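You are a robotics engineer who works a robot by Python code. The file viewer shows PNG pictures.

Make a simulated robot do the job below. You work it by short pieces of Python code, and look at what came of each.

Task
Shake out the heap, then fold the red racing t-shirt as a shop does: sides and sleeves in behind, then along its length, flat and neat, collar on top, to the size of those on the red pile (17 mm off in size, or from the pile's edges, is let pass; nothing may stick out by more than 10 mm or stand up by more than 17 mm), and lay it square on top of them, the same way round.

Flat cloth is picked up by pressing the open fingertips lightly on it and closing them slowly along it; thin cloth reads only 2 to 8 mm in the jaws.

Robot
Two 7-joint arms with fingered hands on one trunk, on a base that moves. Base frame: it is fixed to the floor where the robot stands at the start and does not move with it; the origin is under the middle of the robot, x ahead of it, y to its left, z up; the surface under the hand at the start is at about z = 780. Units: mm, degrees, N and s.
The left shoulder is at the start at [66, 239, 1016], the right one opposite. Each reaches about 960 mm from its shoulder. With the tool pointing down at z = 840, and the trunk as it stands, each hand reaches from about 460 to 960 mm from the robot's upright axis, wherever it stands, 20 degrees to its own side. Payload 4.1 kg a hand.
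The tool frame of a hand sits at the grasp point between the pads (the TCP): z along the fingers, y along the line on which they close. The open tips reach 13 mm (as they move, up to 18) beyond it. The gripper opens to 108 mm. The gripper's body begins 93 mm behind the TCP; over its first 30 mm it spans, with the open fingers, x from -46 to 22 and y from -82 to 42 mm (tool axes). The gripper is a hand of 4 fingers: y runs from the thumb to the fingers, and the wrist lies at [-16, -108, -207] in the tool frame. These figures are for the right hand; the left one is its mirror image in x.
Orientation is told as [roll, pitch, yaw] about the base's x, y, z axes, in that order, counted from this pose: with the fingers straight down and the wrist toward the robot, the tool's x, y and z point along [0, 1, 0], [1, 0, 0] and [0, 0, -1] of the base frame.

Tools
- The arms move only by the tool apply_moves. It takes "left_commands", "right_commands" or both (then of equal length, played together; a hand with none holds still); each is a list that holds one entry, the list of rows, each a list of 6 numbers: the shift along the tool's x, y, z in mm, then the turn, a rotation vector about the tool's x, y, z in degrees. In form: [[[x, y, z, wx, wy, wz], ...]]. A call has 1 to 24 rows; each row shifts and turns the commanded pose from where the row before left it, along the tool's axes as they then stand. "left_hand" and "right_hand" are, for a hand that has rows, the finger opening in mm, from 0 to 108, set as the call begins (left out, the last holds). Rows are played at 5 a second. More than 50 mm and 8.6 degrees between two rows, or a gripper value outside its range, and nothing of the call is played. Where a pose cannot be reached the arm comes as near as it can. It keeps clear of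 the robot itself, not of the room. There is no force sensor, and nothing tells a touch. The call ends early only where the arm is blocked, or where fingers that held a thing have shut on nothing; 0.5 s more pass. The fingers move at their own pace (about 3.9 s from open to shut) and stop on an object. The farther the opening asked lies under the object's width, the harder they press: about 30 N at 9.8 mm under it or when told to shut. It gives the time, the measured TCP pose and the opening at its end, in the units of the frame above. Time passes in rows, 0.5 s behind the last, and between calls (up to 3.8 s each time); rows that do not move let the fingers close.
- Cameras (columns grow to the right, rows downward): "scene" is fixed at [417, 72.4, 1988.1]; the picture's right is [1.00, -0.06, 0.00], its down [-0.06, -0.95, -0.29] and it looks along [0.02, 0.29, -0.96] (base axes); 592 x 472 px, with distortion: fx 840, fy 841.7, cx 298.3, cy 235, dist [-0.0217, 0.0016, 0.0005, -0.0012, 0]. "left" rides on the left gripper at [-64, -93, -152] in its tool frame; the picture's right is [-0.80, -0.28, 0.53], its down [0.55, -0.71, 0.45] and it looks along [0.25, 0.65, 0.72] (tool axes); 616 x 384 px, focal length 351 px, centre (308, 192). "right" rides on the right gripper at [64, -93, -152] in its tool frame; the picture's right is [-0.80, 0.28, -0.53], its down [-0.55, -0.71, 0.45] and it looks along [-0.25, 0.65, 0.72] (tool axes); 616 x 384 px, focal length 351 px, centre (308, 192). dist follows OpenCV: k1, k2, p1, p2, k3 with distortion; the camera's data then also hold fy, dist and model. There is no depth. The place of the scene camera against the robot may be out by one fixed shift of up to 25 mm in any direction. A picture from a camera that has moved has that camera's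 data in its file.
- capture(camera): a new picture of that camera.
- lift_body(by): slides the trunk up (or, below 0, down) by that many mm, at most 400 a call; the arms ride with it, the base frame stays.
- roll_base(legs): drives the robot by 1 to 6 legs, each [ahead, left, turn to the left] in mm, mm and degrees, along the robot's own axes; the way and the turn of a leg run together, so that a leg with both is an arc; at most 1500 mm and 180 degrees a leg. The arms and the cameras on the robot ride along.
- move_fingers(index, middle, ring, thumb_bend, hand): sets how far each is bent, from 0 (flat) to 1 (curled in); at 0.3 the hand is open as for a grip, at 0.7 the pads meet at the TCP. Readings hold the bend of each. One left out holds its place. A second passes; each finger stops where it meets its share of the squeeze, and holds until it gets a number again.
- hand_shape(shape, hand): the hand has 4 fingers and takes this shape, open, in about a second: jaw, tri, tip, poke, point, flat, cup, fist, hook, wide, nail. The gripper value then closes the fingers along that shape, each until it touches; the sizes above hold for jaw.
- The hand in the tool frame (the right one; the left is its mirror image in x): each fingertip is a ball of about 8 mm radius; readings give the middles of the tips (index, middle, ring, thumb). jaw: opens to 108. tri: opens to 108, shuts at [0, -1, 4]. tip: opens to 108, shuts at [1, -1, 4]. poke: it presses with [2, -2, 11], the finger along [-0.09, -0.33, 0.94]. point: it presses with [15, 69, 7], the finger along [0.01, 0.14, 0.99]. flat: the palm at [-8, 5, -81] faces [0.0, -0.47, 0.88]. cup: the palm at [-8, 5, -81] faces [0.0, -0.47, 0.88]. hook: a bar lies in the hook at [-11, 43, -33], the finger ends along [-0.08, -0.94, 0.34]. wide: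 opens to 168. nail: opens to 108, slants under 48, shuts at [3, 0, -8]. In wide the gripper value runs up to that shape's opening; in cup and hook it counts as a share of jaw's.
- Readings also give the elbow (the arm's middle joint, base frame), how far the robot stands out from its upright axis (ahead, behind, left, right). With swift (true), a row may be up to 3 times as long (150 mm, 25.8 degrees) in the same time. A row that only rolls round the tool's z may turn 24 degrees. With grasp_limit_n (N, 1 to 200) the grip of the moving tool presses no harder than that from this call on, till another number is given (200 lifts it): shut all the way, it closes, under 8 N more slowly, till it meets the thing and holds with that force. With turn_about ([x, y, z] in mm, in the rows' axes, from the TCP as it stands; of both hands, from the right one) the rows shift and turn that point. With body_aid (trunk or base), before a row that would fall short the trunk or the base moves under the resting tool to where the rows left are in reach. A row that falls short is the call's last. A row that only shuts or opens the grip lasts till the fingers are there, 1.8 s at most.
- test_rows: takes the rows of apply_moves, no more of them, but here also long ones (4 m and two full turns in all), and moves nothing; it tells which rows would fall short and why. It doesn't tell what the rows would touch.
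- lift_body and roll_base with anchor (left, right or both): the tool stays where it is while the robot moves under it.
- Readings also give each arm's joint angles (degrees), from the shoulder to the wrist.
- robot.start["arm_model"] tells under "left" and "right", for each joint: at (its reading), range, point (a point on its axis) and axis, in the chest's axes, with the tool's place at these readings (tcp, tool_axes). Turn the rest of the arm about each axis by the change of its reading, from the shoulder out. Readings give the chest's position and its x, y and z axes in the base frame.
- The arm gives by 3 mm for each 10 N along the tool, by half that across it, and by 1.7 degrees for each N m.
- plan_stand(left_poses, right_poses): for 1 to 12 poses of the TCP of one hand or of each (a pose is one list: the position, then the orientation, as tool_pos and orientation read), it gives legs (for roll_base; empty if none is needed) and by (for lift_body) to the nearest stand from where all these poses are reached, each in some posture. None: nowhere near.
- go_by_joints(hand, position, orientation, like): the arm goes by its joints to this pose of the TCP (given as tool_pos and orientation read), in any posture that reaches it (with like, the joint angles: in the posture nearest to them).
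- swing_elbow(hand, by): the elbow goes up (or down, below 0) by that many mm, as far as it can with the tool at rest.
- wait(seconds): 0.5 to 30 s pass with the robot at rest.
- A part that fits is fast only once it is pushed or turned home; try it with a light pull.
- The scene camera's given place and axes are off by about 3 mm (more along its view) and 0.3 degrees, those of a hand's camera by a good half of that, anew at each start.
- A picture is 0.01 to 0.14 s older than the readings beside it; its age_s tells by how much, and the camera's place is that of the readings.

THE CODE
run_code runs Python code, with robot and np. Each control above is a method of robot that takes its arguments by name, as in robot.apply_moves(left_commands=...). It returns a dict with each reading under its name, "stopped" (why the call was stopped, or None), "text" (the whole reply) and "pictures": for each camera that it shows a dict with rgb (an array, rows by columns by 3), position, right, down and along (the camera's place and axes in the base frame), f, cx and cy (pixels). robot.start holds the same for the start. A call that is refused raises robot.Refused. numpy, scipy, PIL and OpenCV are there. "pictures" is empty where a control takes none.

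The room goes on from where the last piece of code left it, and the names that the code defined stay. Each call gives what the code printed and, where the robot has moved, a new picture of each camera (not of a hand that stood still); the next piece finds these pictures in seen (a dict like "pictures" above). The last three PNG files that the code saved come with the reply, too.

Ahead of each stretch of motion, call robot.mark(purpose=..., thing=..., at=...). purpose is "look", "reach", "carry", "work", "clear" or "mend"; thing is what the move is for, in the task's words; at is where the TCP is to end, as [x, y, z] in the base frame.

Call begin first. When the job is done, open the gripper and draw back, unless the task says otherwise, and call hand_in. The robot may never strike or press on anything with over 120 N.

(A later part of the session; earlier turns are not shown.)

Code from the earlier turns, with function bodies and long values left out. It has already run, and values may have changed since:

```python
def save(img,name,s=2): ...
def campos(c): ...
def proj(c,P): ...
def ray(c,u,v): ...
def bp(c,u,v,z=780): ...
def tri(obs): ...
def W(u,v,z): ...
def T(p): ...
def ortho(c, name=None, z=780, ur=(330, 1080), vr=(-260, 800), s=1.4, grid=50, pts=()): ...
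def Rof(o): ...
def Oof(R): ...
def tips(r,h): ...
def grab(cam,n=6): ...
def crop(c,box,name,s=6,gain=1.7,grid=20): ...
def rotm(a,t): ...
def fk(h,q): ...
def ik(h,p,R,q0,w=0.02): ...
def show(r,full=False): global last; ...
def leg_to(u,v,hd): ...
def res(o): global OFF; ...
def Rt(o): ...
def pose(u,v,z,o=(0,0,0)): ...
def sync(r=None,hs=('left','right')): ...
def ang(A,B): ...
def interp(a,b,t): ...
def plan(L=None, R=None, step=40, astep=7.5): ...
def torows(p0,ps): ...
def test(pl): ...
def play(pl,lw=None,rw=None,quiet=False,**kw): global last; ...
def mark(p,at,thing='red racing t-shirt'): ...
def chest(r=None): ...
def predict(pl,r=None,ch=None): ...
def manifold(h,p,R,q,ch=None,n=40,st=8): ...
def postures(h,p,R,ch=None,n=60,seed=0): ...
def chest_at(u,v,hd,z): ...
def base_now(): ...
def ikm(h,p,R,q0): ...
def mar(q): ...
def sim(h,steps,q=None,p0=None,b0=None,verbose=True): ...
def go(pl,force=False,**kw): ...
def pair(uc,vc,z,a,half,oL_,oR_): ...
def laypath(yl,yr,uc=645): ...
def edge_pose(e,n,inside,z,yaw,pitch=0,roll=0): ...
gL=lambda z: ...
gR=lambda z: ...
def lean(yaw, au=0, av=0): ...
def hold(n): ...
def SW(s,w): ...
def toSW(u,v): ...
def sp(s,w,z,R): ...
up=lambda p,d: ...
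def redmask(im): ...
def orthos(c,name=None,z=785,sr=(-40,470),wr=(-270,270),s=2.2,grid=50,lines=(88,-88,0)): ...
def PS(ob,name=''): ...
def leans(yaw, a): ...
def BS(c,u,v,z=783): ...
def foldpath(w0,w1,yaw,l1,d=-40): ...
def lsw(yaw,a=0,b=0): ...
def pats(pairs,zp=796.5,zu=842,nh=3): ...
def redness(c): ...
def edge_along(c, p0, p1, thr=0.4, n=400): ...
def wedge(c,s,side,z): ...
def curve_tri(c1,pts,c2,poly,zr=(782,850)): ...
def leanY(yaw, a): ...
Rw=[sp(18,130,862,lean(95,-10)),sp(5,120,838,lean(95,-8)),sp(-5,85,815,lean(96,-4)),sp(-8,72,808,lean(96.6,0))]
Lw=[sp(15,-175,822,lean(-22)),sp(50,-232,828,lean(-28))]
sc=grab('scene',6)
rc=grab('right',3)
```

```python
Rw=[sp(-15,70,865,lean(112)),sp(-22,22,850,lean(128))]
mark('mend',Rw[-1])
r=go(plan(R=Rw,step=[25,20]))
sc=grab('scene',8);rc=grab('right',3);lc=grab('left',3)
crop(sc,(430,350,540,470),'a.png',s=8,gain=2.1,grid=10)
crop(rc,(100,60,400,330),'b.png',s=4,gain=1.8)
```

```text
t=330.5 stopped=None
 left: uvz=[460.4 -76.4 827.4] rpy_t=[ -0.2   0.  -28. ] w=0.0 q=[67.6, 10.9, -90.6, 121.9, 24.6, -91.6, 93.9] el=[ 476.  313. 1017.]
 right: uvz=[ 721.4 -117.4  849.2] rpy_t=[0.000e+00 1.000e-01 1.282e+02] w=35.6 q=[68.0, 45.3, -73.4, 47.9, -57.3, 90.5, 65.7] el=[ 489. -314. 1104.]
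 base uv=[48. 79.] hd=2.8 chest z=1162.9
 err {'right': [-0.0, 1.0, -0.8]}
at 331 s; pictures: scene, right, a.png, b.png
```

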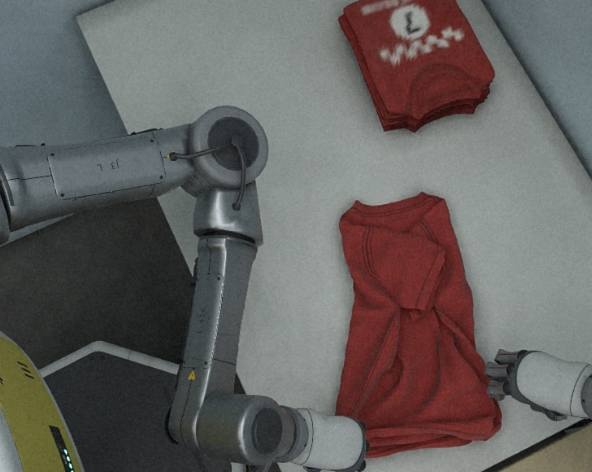

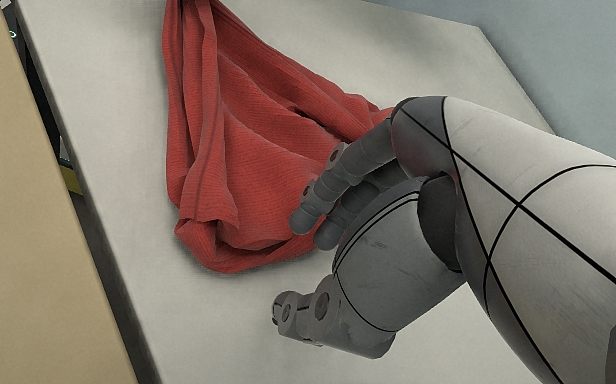

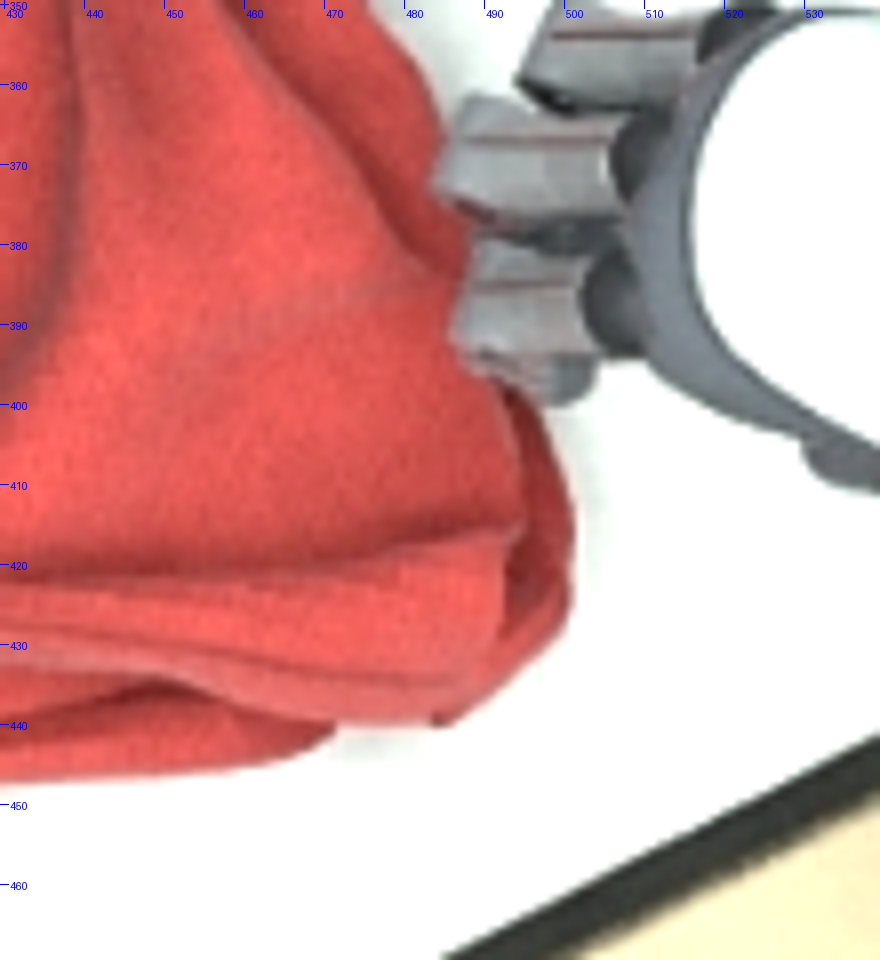

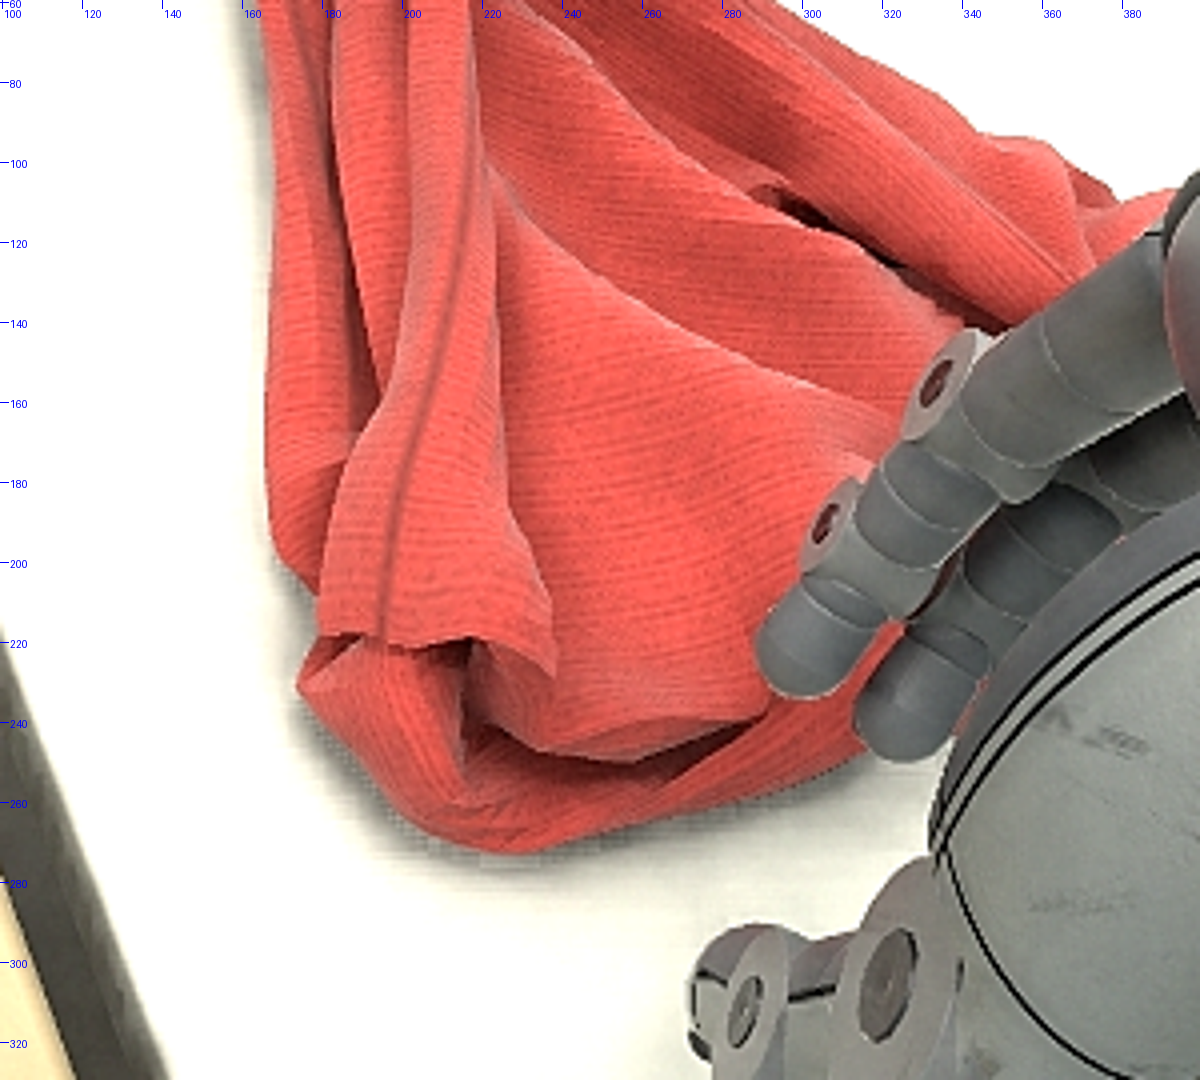

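```python
PS([(sc,484,440),(rc,174,231)],'roll end')
PS([(sc,500,427),(rc,222,272)],'roll corner')
PS([(sc,493,416),(rc,238,226)],'top corner')
PS([(sc,487,434),(rc,195,219)],'top stitch end')
PS([(sc,471,441),(rc,170,200)],'front corner')
print([BS(rc,*p,788).tolist() for p in [(190,250),(205,267),(230,272),(270,260),(315,246)]])
```

```text
roll end [-44.6 -38.2] [ 664.2 -147.7  782.9] [[-0.0, 0.2], [0.5, 0.2]]
roll corner [-38.4  -5. ] [ 696.4 -137.7  791.8] [[2.0, -4.0], [-8.8, -4.6]]
top corner [-23.  -16.8] [ 683.  -123.8  817.2] [[-0.2, 0.5], [1.3, 0.6]]
top stitch end [-38.8 -34.6] [ 667.1 -141.5  804.7] [[-0.0, 0.2], [0.5, 0.2]]
front corner [-37.  -56.4] [ 645.3 -142.3  786.5] [[-0.2, 1.5], [3.2, 0.9]]
[[-44.0, -22.0], [-41.0, -8.0], [-28.0, 2.0], [2.0, 9.0], [44.0, 18.0]]
at 331 s; pictures: none, as the robot has not moved
```

```python
PR=sp(-33,-12,794.5,leanY(135,8))
mark('mend',PR)
r=go(plan(R=[up(PR,30),up(PR,8),PR],step=[20,12,4]),rw=26,quiet=True)
r=play({'right':[PR]*2},rw=0,quiet=True)
r=go(plan(R=[sp(-30,-14,815,leanY(135,6)),sp(-15,-35,865,leanY(135,0))],step=[10,14]))
sc=grab('scene',6);rc=grab('right',3);lc=grab('left',3)
crop(rc,(100,100,440,384),'a.png',s=3.5,gain=1.8)
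crop(lc,(150,0,400,250),'b.png',s=4,gain=2.2)
```

```text
t=337.1 stopped=None
 left: uvz=[460.4 -76.6 827.4] rpy_t=[ -0.2   0.  -28. ] w=0.0 q=[67.6, 11.0, -90.6, 121.9, 24.6, -91.6, 93.9] el=[ 476.  313. 1017.]
 right: uvz=[ 663.8 -116.3  863.8] rpy_t=[-1.000e-01  4.000e-01  1.352e+02] w=0.0 q=[66.0, 52.4, -72.1, 65.6, -58.9, 89.1, 69.1] el=[ 467. -357. 1114.]
 base uv=[48. 79.] hd=2.8 chest z=1162.9
 err {'right': [-0.2, 1.6, -1.2]}
at 337 s; pictures: scene, right, a.png, b.png
```

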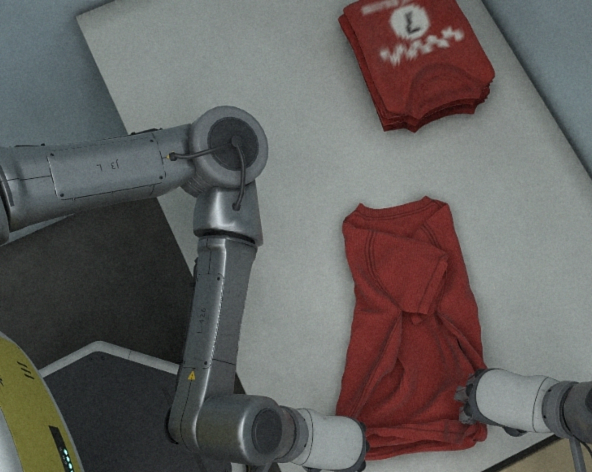

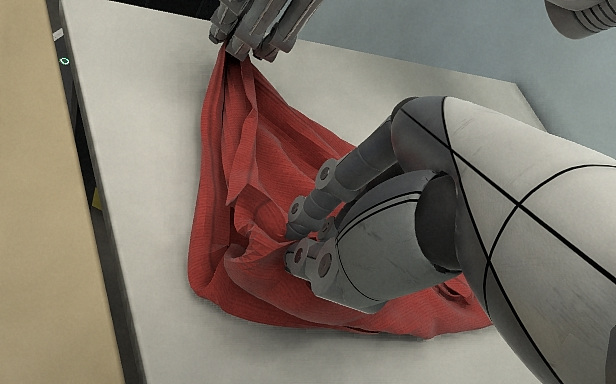

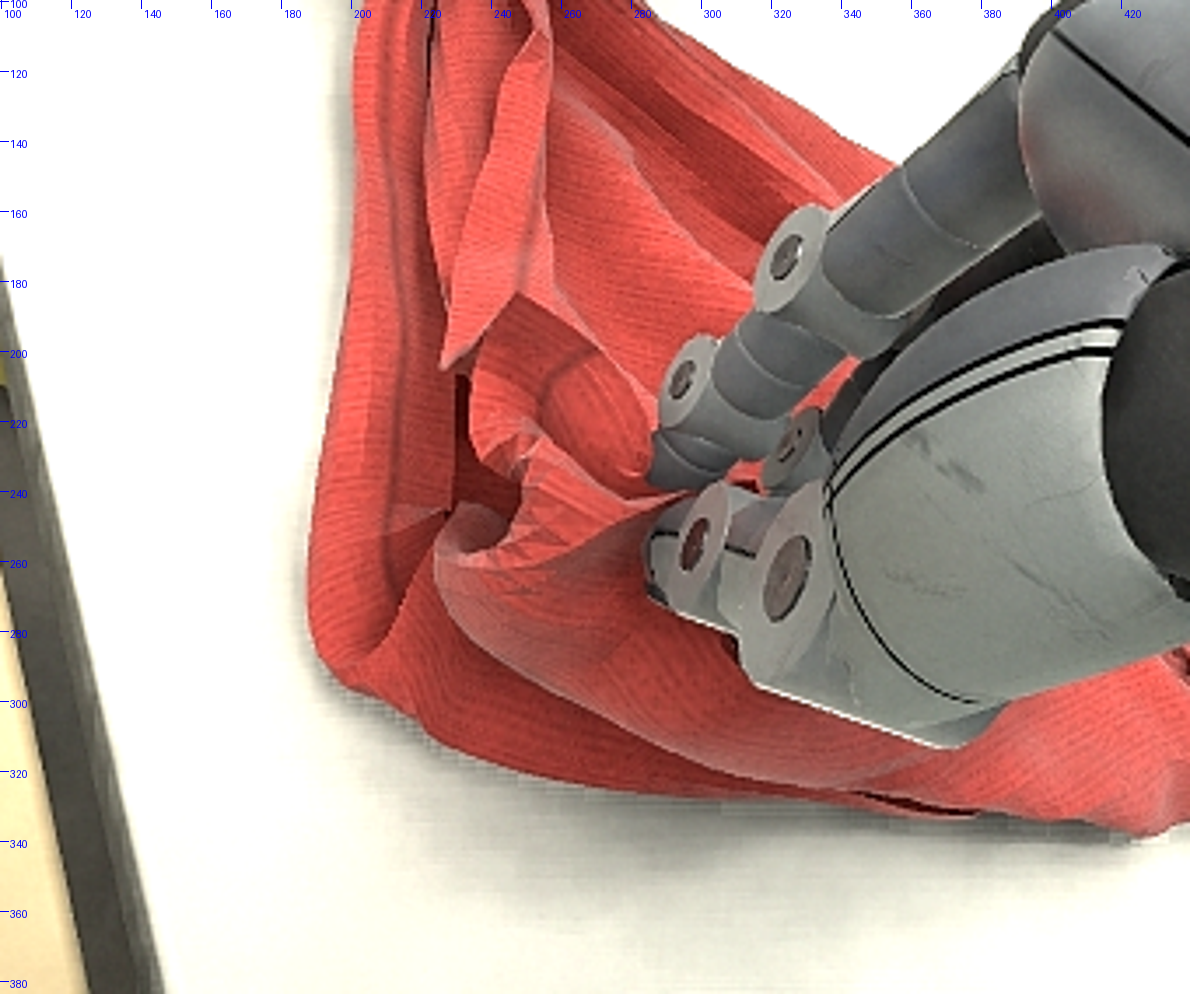

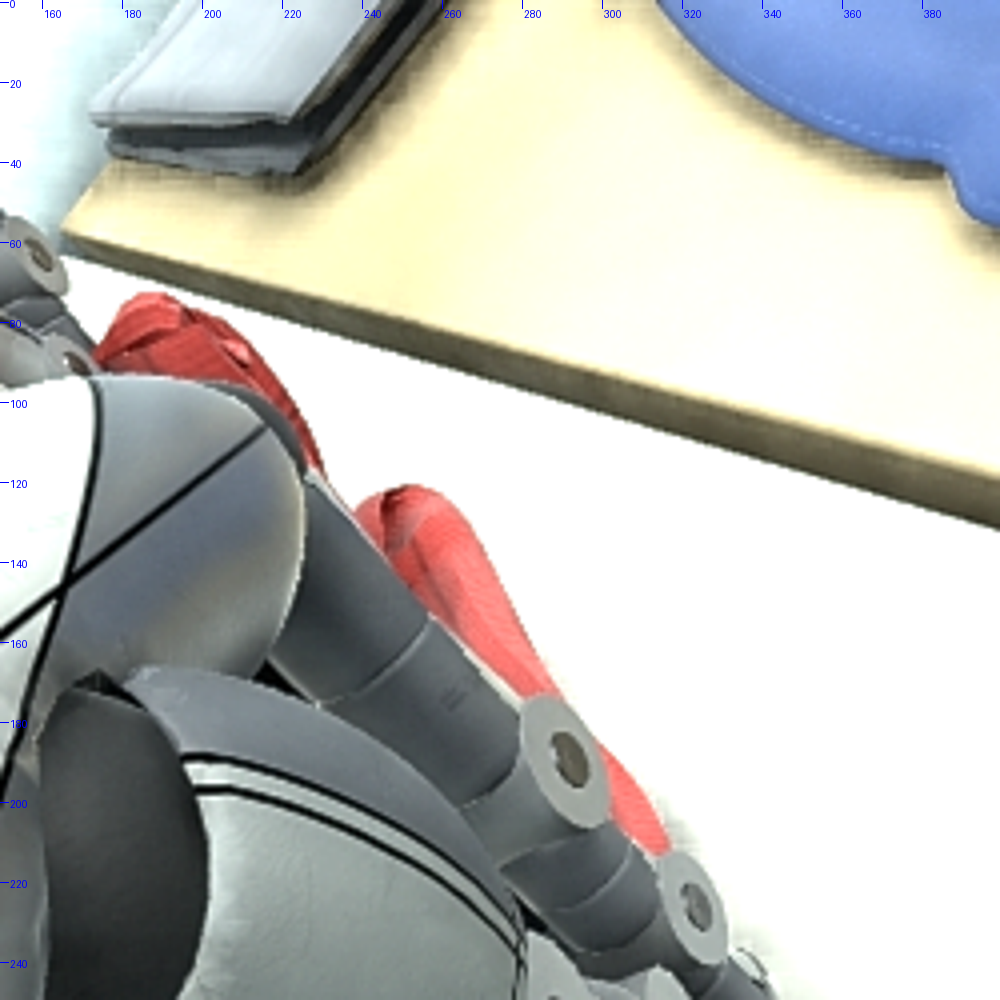

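```python
Rw=[sp(0,-62,848,leanY(135,-3)),sp(12,-82,815,leanY(135,-6))]
mark('mend',Rw[-1])
r=go(plan(R=Rw,step=[12,10]),quiet=True)
r=go(plan(R=[sp(13,-84,818,leanY(135,-6)),sp(10,-80,855,leanY(130,-2)),sp(-5,-25,865,lean(122))],step=[0.7,14,22]),rw=32)
sc=grab('scene',8);rc=grab('right',3)
crop(sc,(390,330,520,470),'a.png',s=7,gain=2.1,grid=10)
crop(rc,(100,60,440,384),'b.png',s=3.3,gain=1.8)
```

```text
t=343.9 stopped=None
 left: uvz=[460.4 -76.5 827.4] rpy_t=[ -0.2   0.  -28. ] w=0.0 q=[67.6, 11.0, -90.6, 121.9, 24.6, -91.6, 93.9] el=[ 476.  313. 1017.]
 right: uvz=[ 673.3 -105.6  863.8] rpy_t=[  0.    0.  122.2] w=32.8 q=[64.5, 53.5, -70.5, 67.2, -57.5, 81.9, 79.8] el=[ 461. -365. 1110.]
 base uv=[48. 79.] hd=2.8 chest z=1162.9
 err {'right': [0.5, 1.2, -1.2]}
at 344 s; pictures: scene, right, a.png, b.png
```

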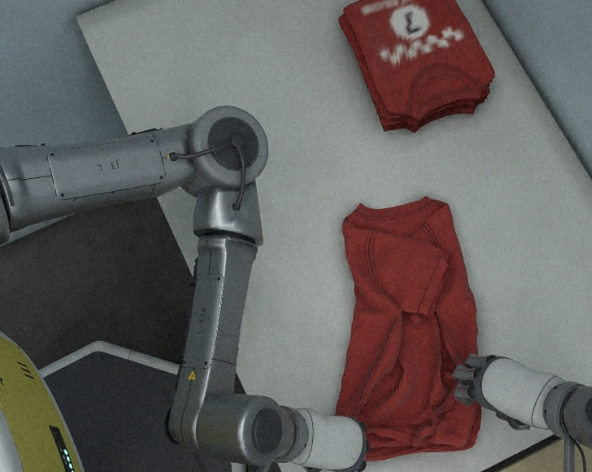

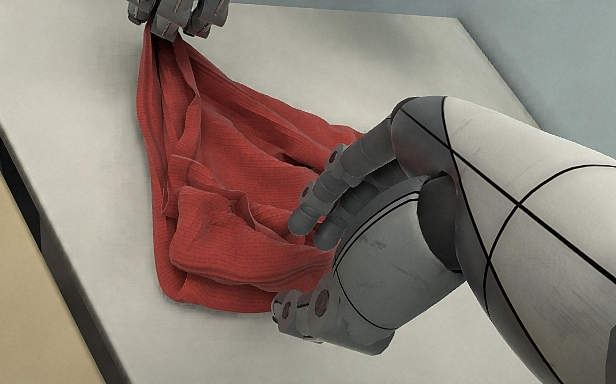

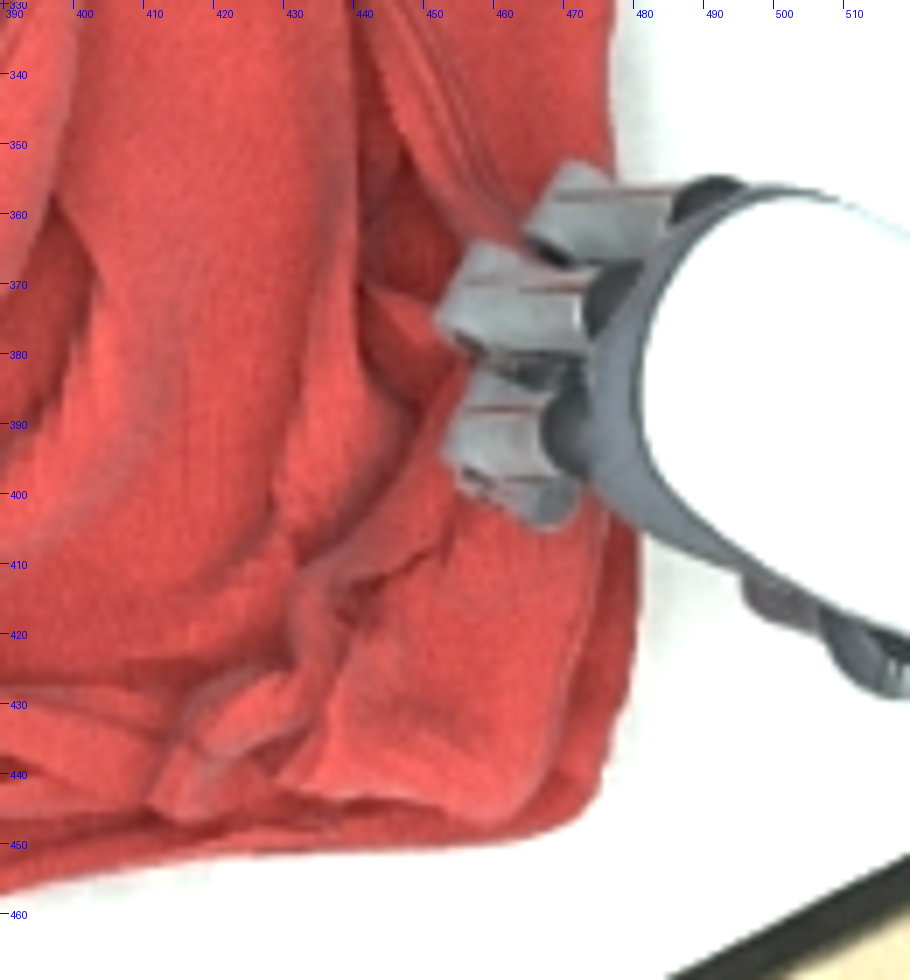

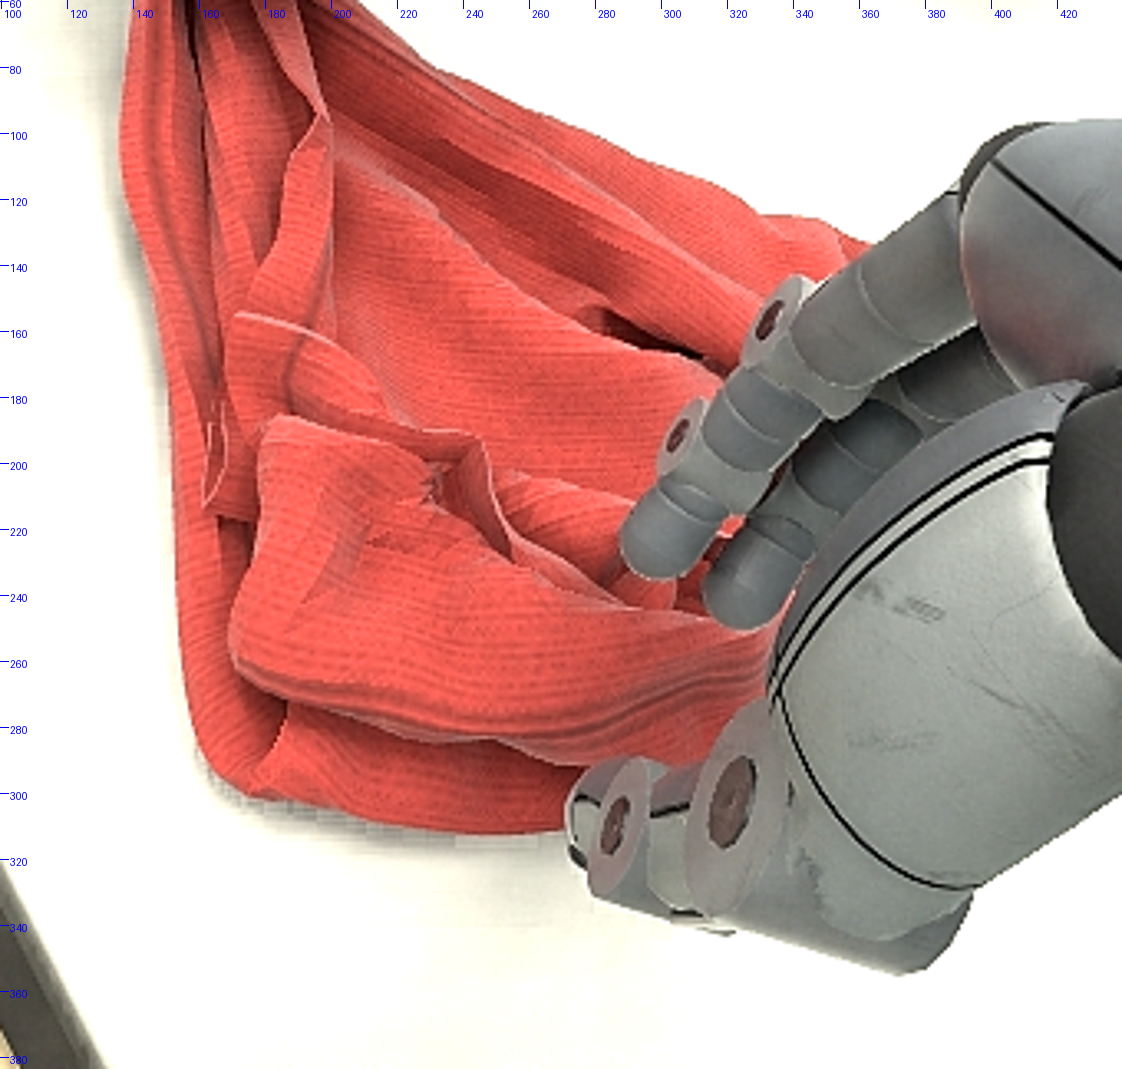

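```python
crop(rc,(130,120,260,310),'b.png',s=6,gain=1.8,grid=10)
crop(sc,(380,405,490,465),'a.png',s=10,gain=2.1,grid=10)
PS([(sc,411,442),(rc,171,155)],'lump hem corner')
PS([(sc,429,441),(rc,180,187)],'top piece corner')
PS([(sc,458,446),(rc,171,258)],'seam corner')
PS([(sc,419,438),(rc,190,160)],'lump stitch')
PS([(sc,473,445),(rc,170,295)],'front corner')
print([BS(rc,*p,795).tolist() for p in [(155,60),(160,110),(163,150),(166,185),(160,212),(175,240),(187,280)]])
```

```text
lump hem corner [   6.8 -131.3] [ 565.8 -107.4  804.8] [[-0.4, 1.7], [3.7, 1.1]]
top piece corner [  -4.  -108.6] [ 589.6 -115.5  806.7] [[-0.1, 0.5], [1.1, 0.3]]
seam corner [-30.7 -74.6] [ 626.4 -138.1  791.8] [[0.2, -0.6], [-1.2, -0.4]]
lump stitch [   7.1 -119.3] [ 577.7 -105.7  817.6] [[-0.0, 0.2], [0.5, 0.2]]
front corner [-41.5 -55.5] [ 646.6 -146.6  785.8] [[0.1, -0.1], [-0.1, -0.1]]
[[49.0, -218.0], [25.0, -174.0], [8.0, -143.0], [-6.0, -118.0], [-20.0, -103.0], [-23.0, -82.0], [-31.0, -57.0]]
at 344 s; pictures: b.png, a.png
```

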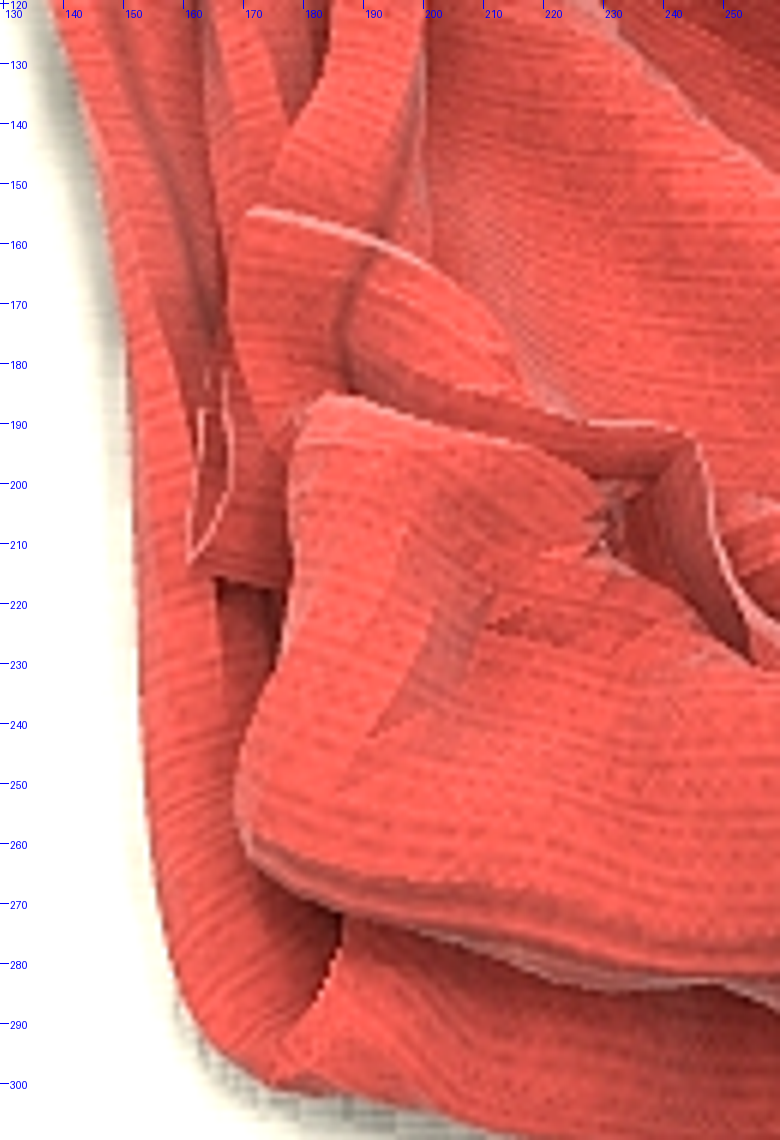

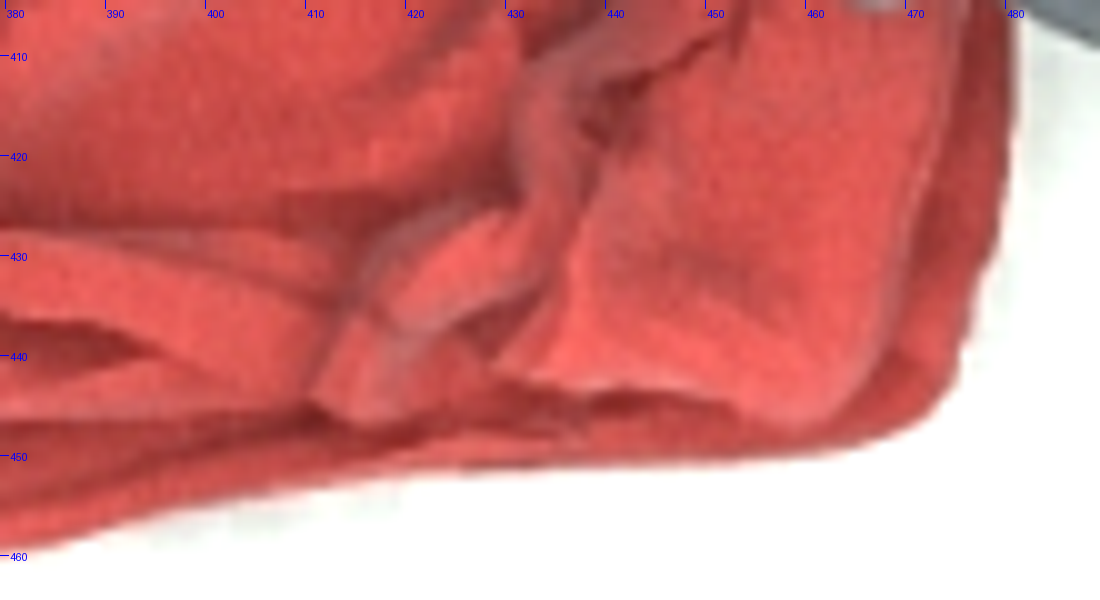

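```python
for o in curve_tri(rc,[(175,263),(190,269),(210,274),(240,280),(270,281),(300,270)],sc,[(460,446),(464,441),(467,433),(469,423),(472,413),(475,403)]):print(o)
print('hem fold')
for o in curve_tri(rc,[(169,250),(173,232),(177,215),(179,200)],sc,[(458,446),(450,444),(440,443),(430,441)]):print(o)
print('front edge',[BS(rc,*p,785).tolist() for p in [(153,250),(160,287),(178,300),(215,309),(260,312)]])
```

```text
([-31.0, -70.0], 795.0, 0.1)
([-27.0, -61.0], 797.5, 0.1)
([-19.0, -51.0], 798.5, 0.1)
([-6.0, -37.0], 801.5, 0.1)
([5.0, -24.0], 812.5, 1.0)
([7.0, -21.0], 843.5, 8.8)
hem fold
([-24.0, -81.0], 782.0, 0.1)
([-19.0, -88.0], 791.0, 0.0)
([-15.0, -94.0], 802.5, 0.1)
([-6.0, -104.0], 798.5, 0.0)
front edge [[-34.0, -85.0], [-43.0, -63.0], [-39.0, -50.0], [-24.0, -31.0], [1.0, -10.0]]
at 344 s; pictures: none, as the robot has not moved
```

```python
PR=sp(-16,-65,802,leanY(133,8))
mark('mend',PR)
r=go(plan(R=[up(PR,35),up(PR,8),PR],step=[20,12,4]),rw=26,quiet=True)
r=play({'right':[PR]*2},rw=0,quiet=True)
r=go(plan(R=[sp(-15,-62,820,leanY(133,6)),sp(-20,-30,862,leanY(125,2))],step=[9,14]))
sc=grab('scene',4);rc=grab('right',2)
crop(rc,(100,60,440,384),'a.png',s=3.3,gain=1.8)
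```

```text
t=350.4 stopped=None
 left: uvz=[460.2 -76.6 827.5] rpy_t=[ -0.2   0.  -28. ] w=0.0 q=[67.6, 11.0, -90.6, 121.9, 24.6, -91.6, 93.9] el=[ 476.  313. 1017.]
 right: uvz=[ 670.6 -121.2  860.6] rpy_t=[  0.   -1.7 125. ] w=0.0 q=[63.5, 53.8, -70.2, 65.2, -56.4, 85.0, 75.0] el=[ 457. -368. 1106.]
 base uv=[48. 79.] hd=2.8 chest z=1162.9
 err {'right': [1.2, 1.2, -1.4]}
at 351 s; pictures: scene, right, a.png
```

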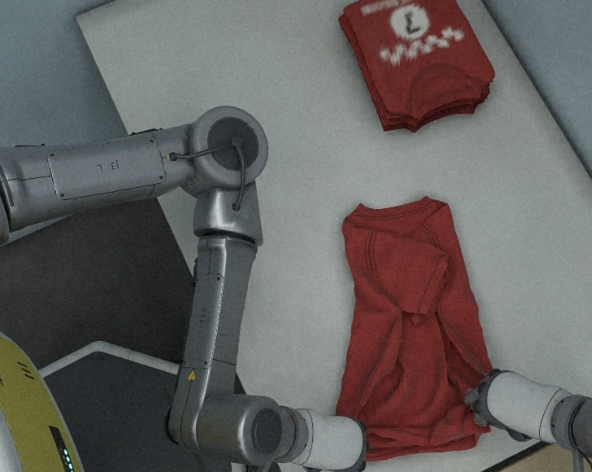

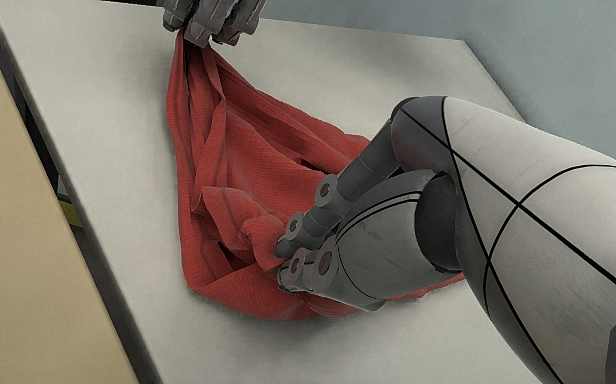

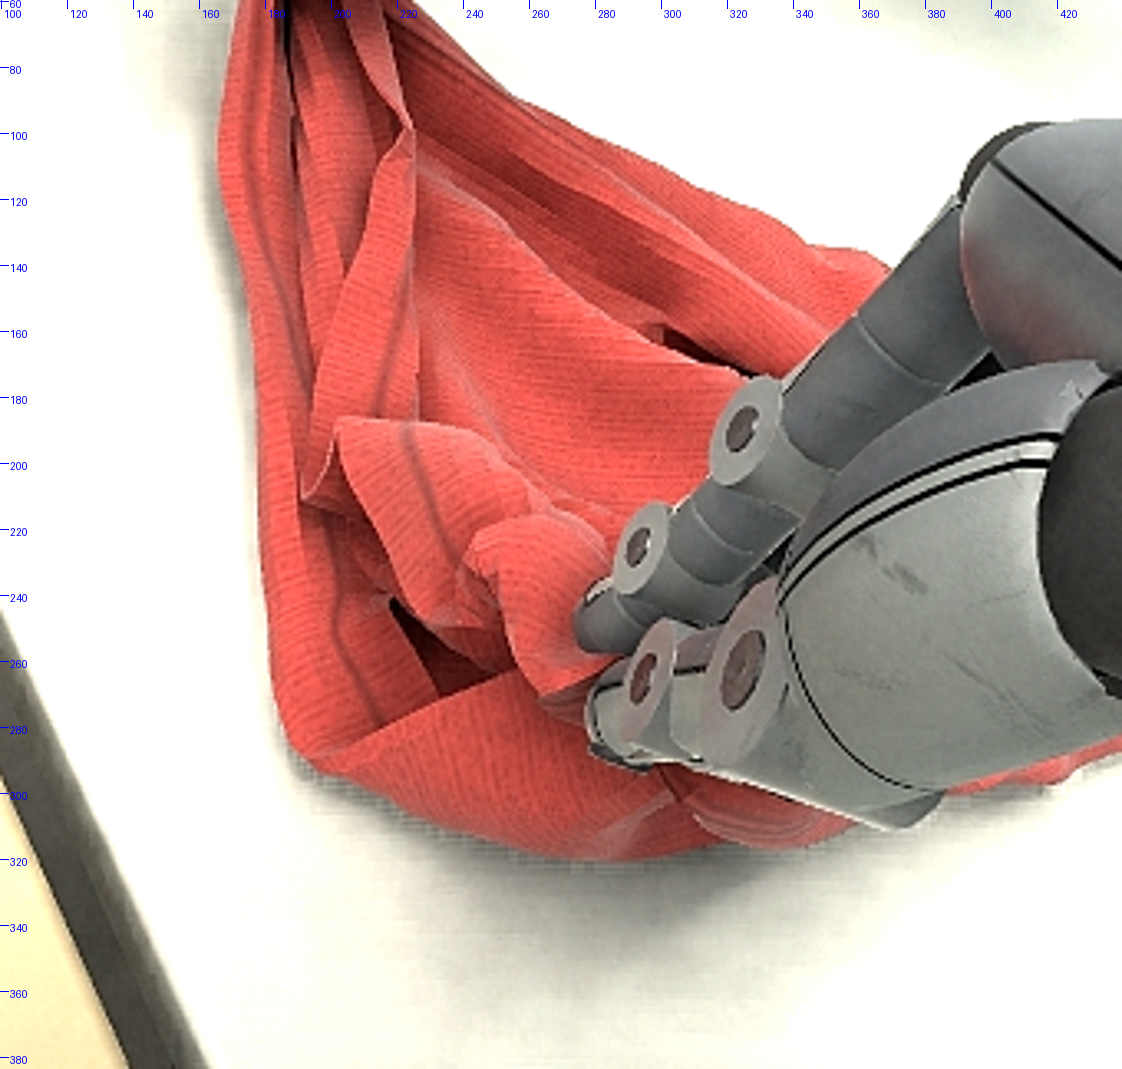

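```python
Lw=[sp(50,-222,862,lean(-28)),sp(50,-180,890,lean(-25)),sp(45,-135,900,lean(-22))]
Rw=[sp(-5,35,875,lean(112,-4)),sp(15,95,895,lean(100,-10)),sp(30,143,900,lean(90,-16))]
mark('mend',Rw[-1])
r=go(plan(L=Lw,R=Rw,step=[14,14,14]))
sc=grab('scene',4);rc=grab('right',2);lc=grab('left',2)
crop(rc,(0,0,440,384),'a.png',s=2.7,gain=1.7)
crop(sc,(290,140,592,472),'c.png',s=3.3,gain=2.0)
```

```text
t=354.0 stopped=None
 left: uvz=[557.3 -70.7 898.8] rpy_t=[ -0.2  -0.1 -22.1] w=0.0 q=[74.4, 14.8, -79.2, 115.2, 35.8, -89.9, 88.3] el=[ 497.  325. 1072.]
 right: uvz=[836.9 -51.6 899.5] rpy_t=[-16.4   0.1  89.9] w=0.0 q=[69.8, 45.5, -68.0, 53.3, -62.1, 56.9, 95.9] el=[ 493. -311. 1117.]
 base uv=[48. 79.] hd=2.8 chest z=1162.5
 err {'left': [-0.4, -0.9, -1.2], 'right': [1.3, 1.2, -0.5]}
at 354 s; pictures: scene, right, left, a.png, c.png
```

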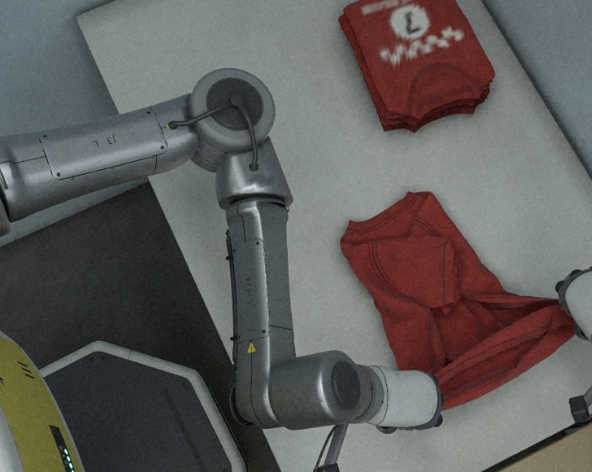

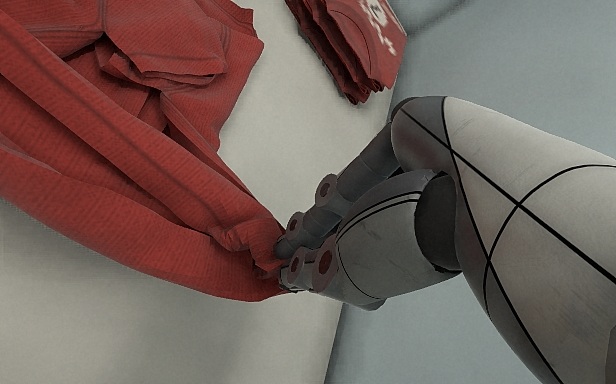

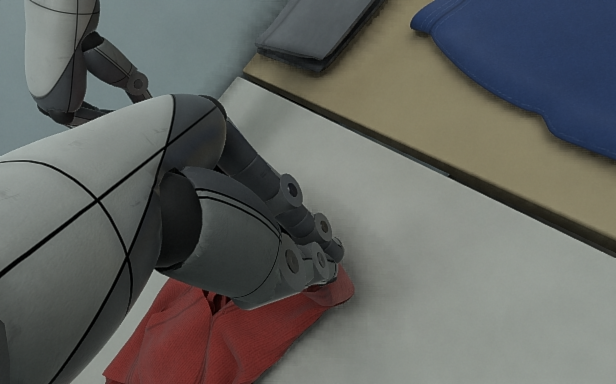

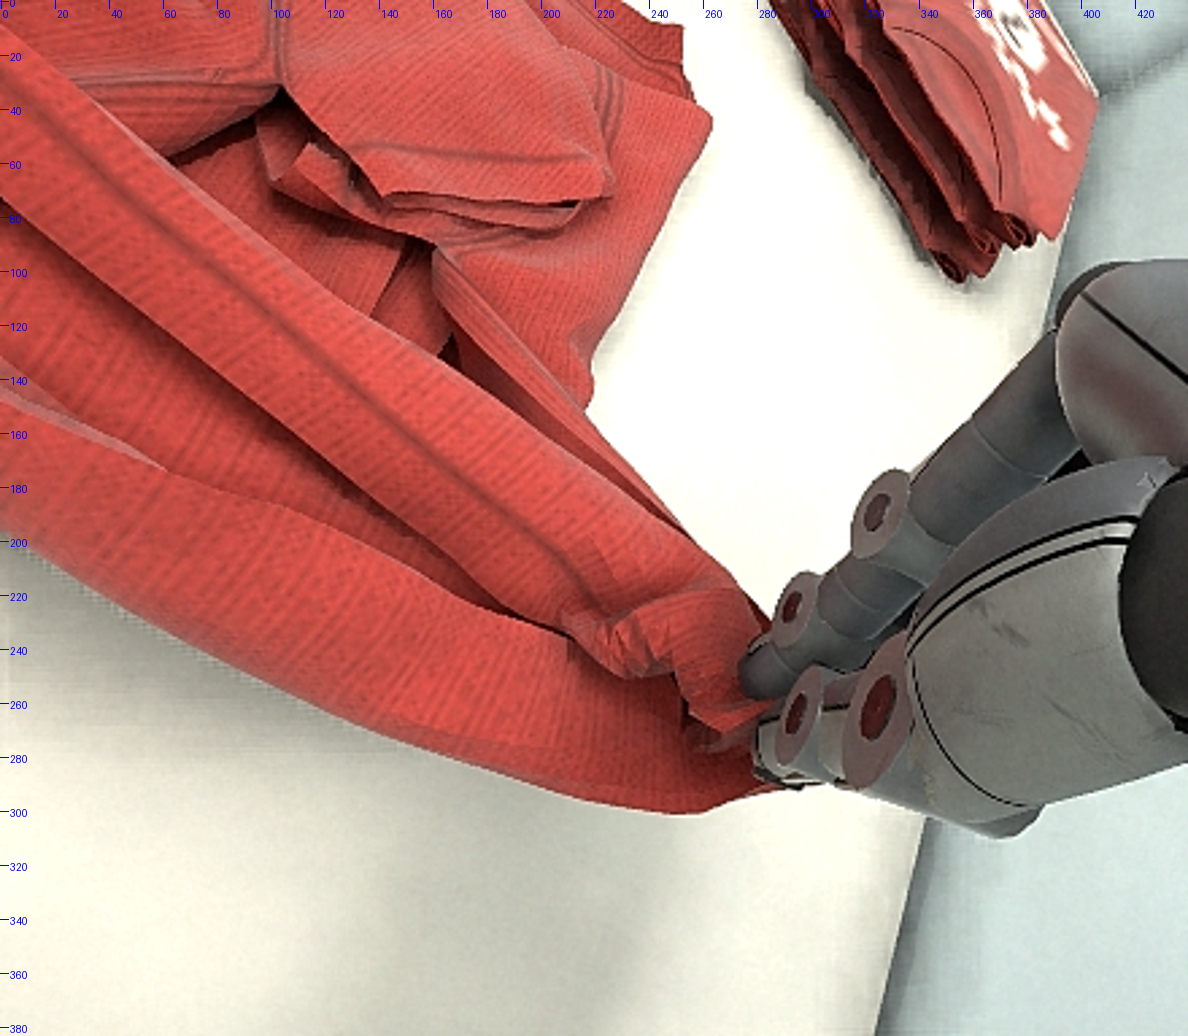

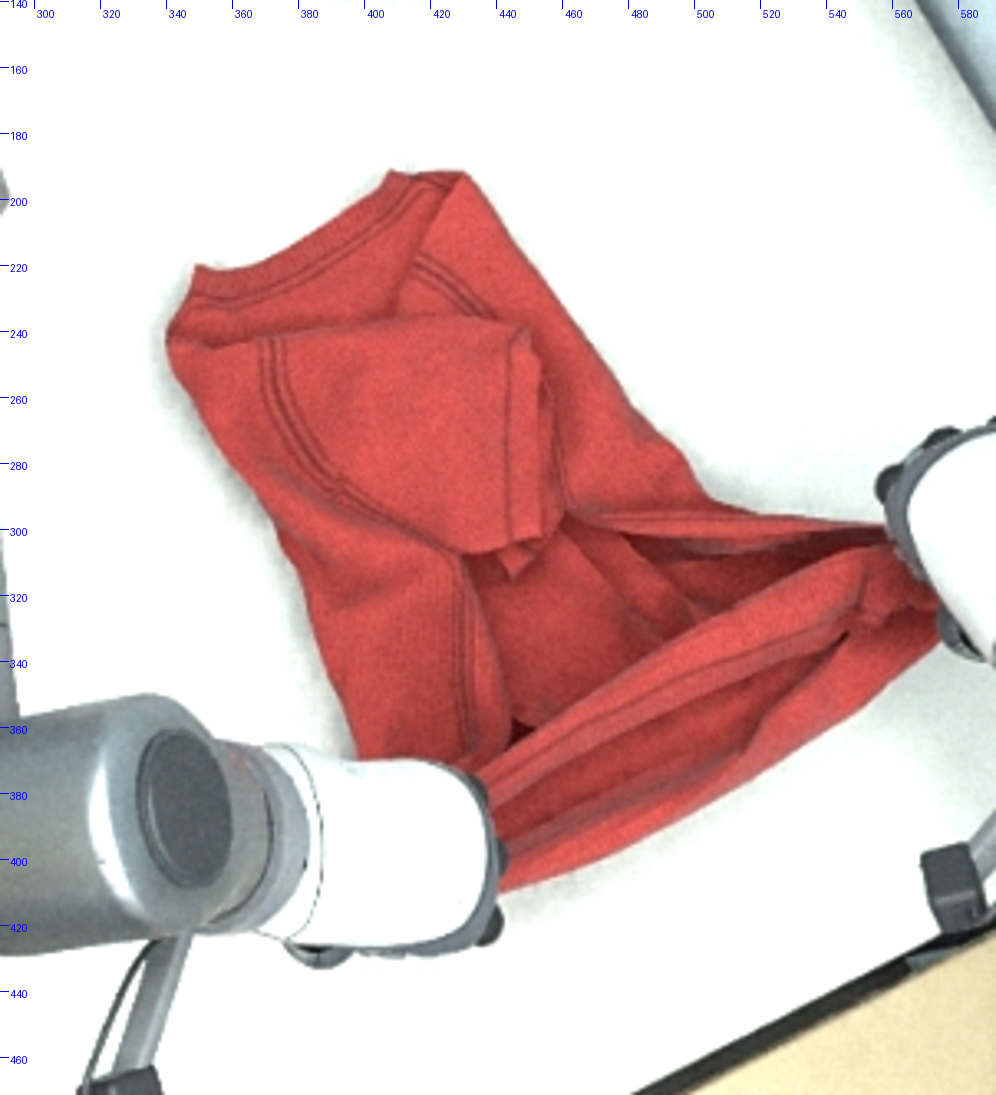

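```python
Lw=[sp(28,-132,860,lean(-22)),sp(15,-128,828,lean(-22)),sp(22,-120,806,lean(-22))]
Rw=[sp(14,143,860,lean(90,-16)),sp(2,140,828,lean(90,-16)),sp(10,132,808,lean(90,-14))]
mark('mend',Rw[-1])
r=go(plan(L=Lw,R=Rw,step=[12,10,8]))
sc=grab('scene',4);rc=grab('right',2);lc=grab('left',2)
crop(rc,(0,0,440,384),'a.png',s=2.7,gain=1.7)
crop(sc,(290,140,592,472),'c.png',s=3.3,gain=2.0)
```

```text
t=357.3 stopped=None
 left: uvz=[574.3 -91.9 805.2] rpy_t=[ -0.1  -0.1 -22.1] w=0.0 q=[69.0, 10.3, -87.0, 102.9, 27.9, -80.0, 88.1] el=[ 481.  306. 1027.]
 right: uvz=[828.4 -73.2 807.4] rpy_t=[-14.5   0.   90. ] w=0.0 q=[62.6, 42.0, -67.6, 47.1, -60.3, 55.1, 87.2] el=[ 484. -305. 1066.]
 base uv=[48. 79.] hd=2.8 chest z=1163.1
 err {'left': [-1.0, -1.0, -0.8], 'right': [1.4, 0.7, -0.6]}
at 357 s; pictures: scene, right, left, a.png, c.png
```

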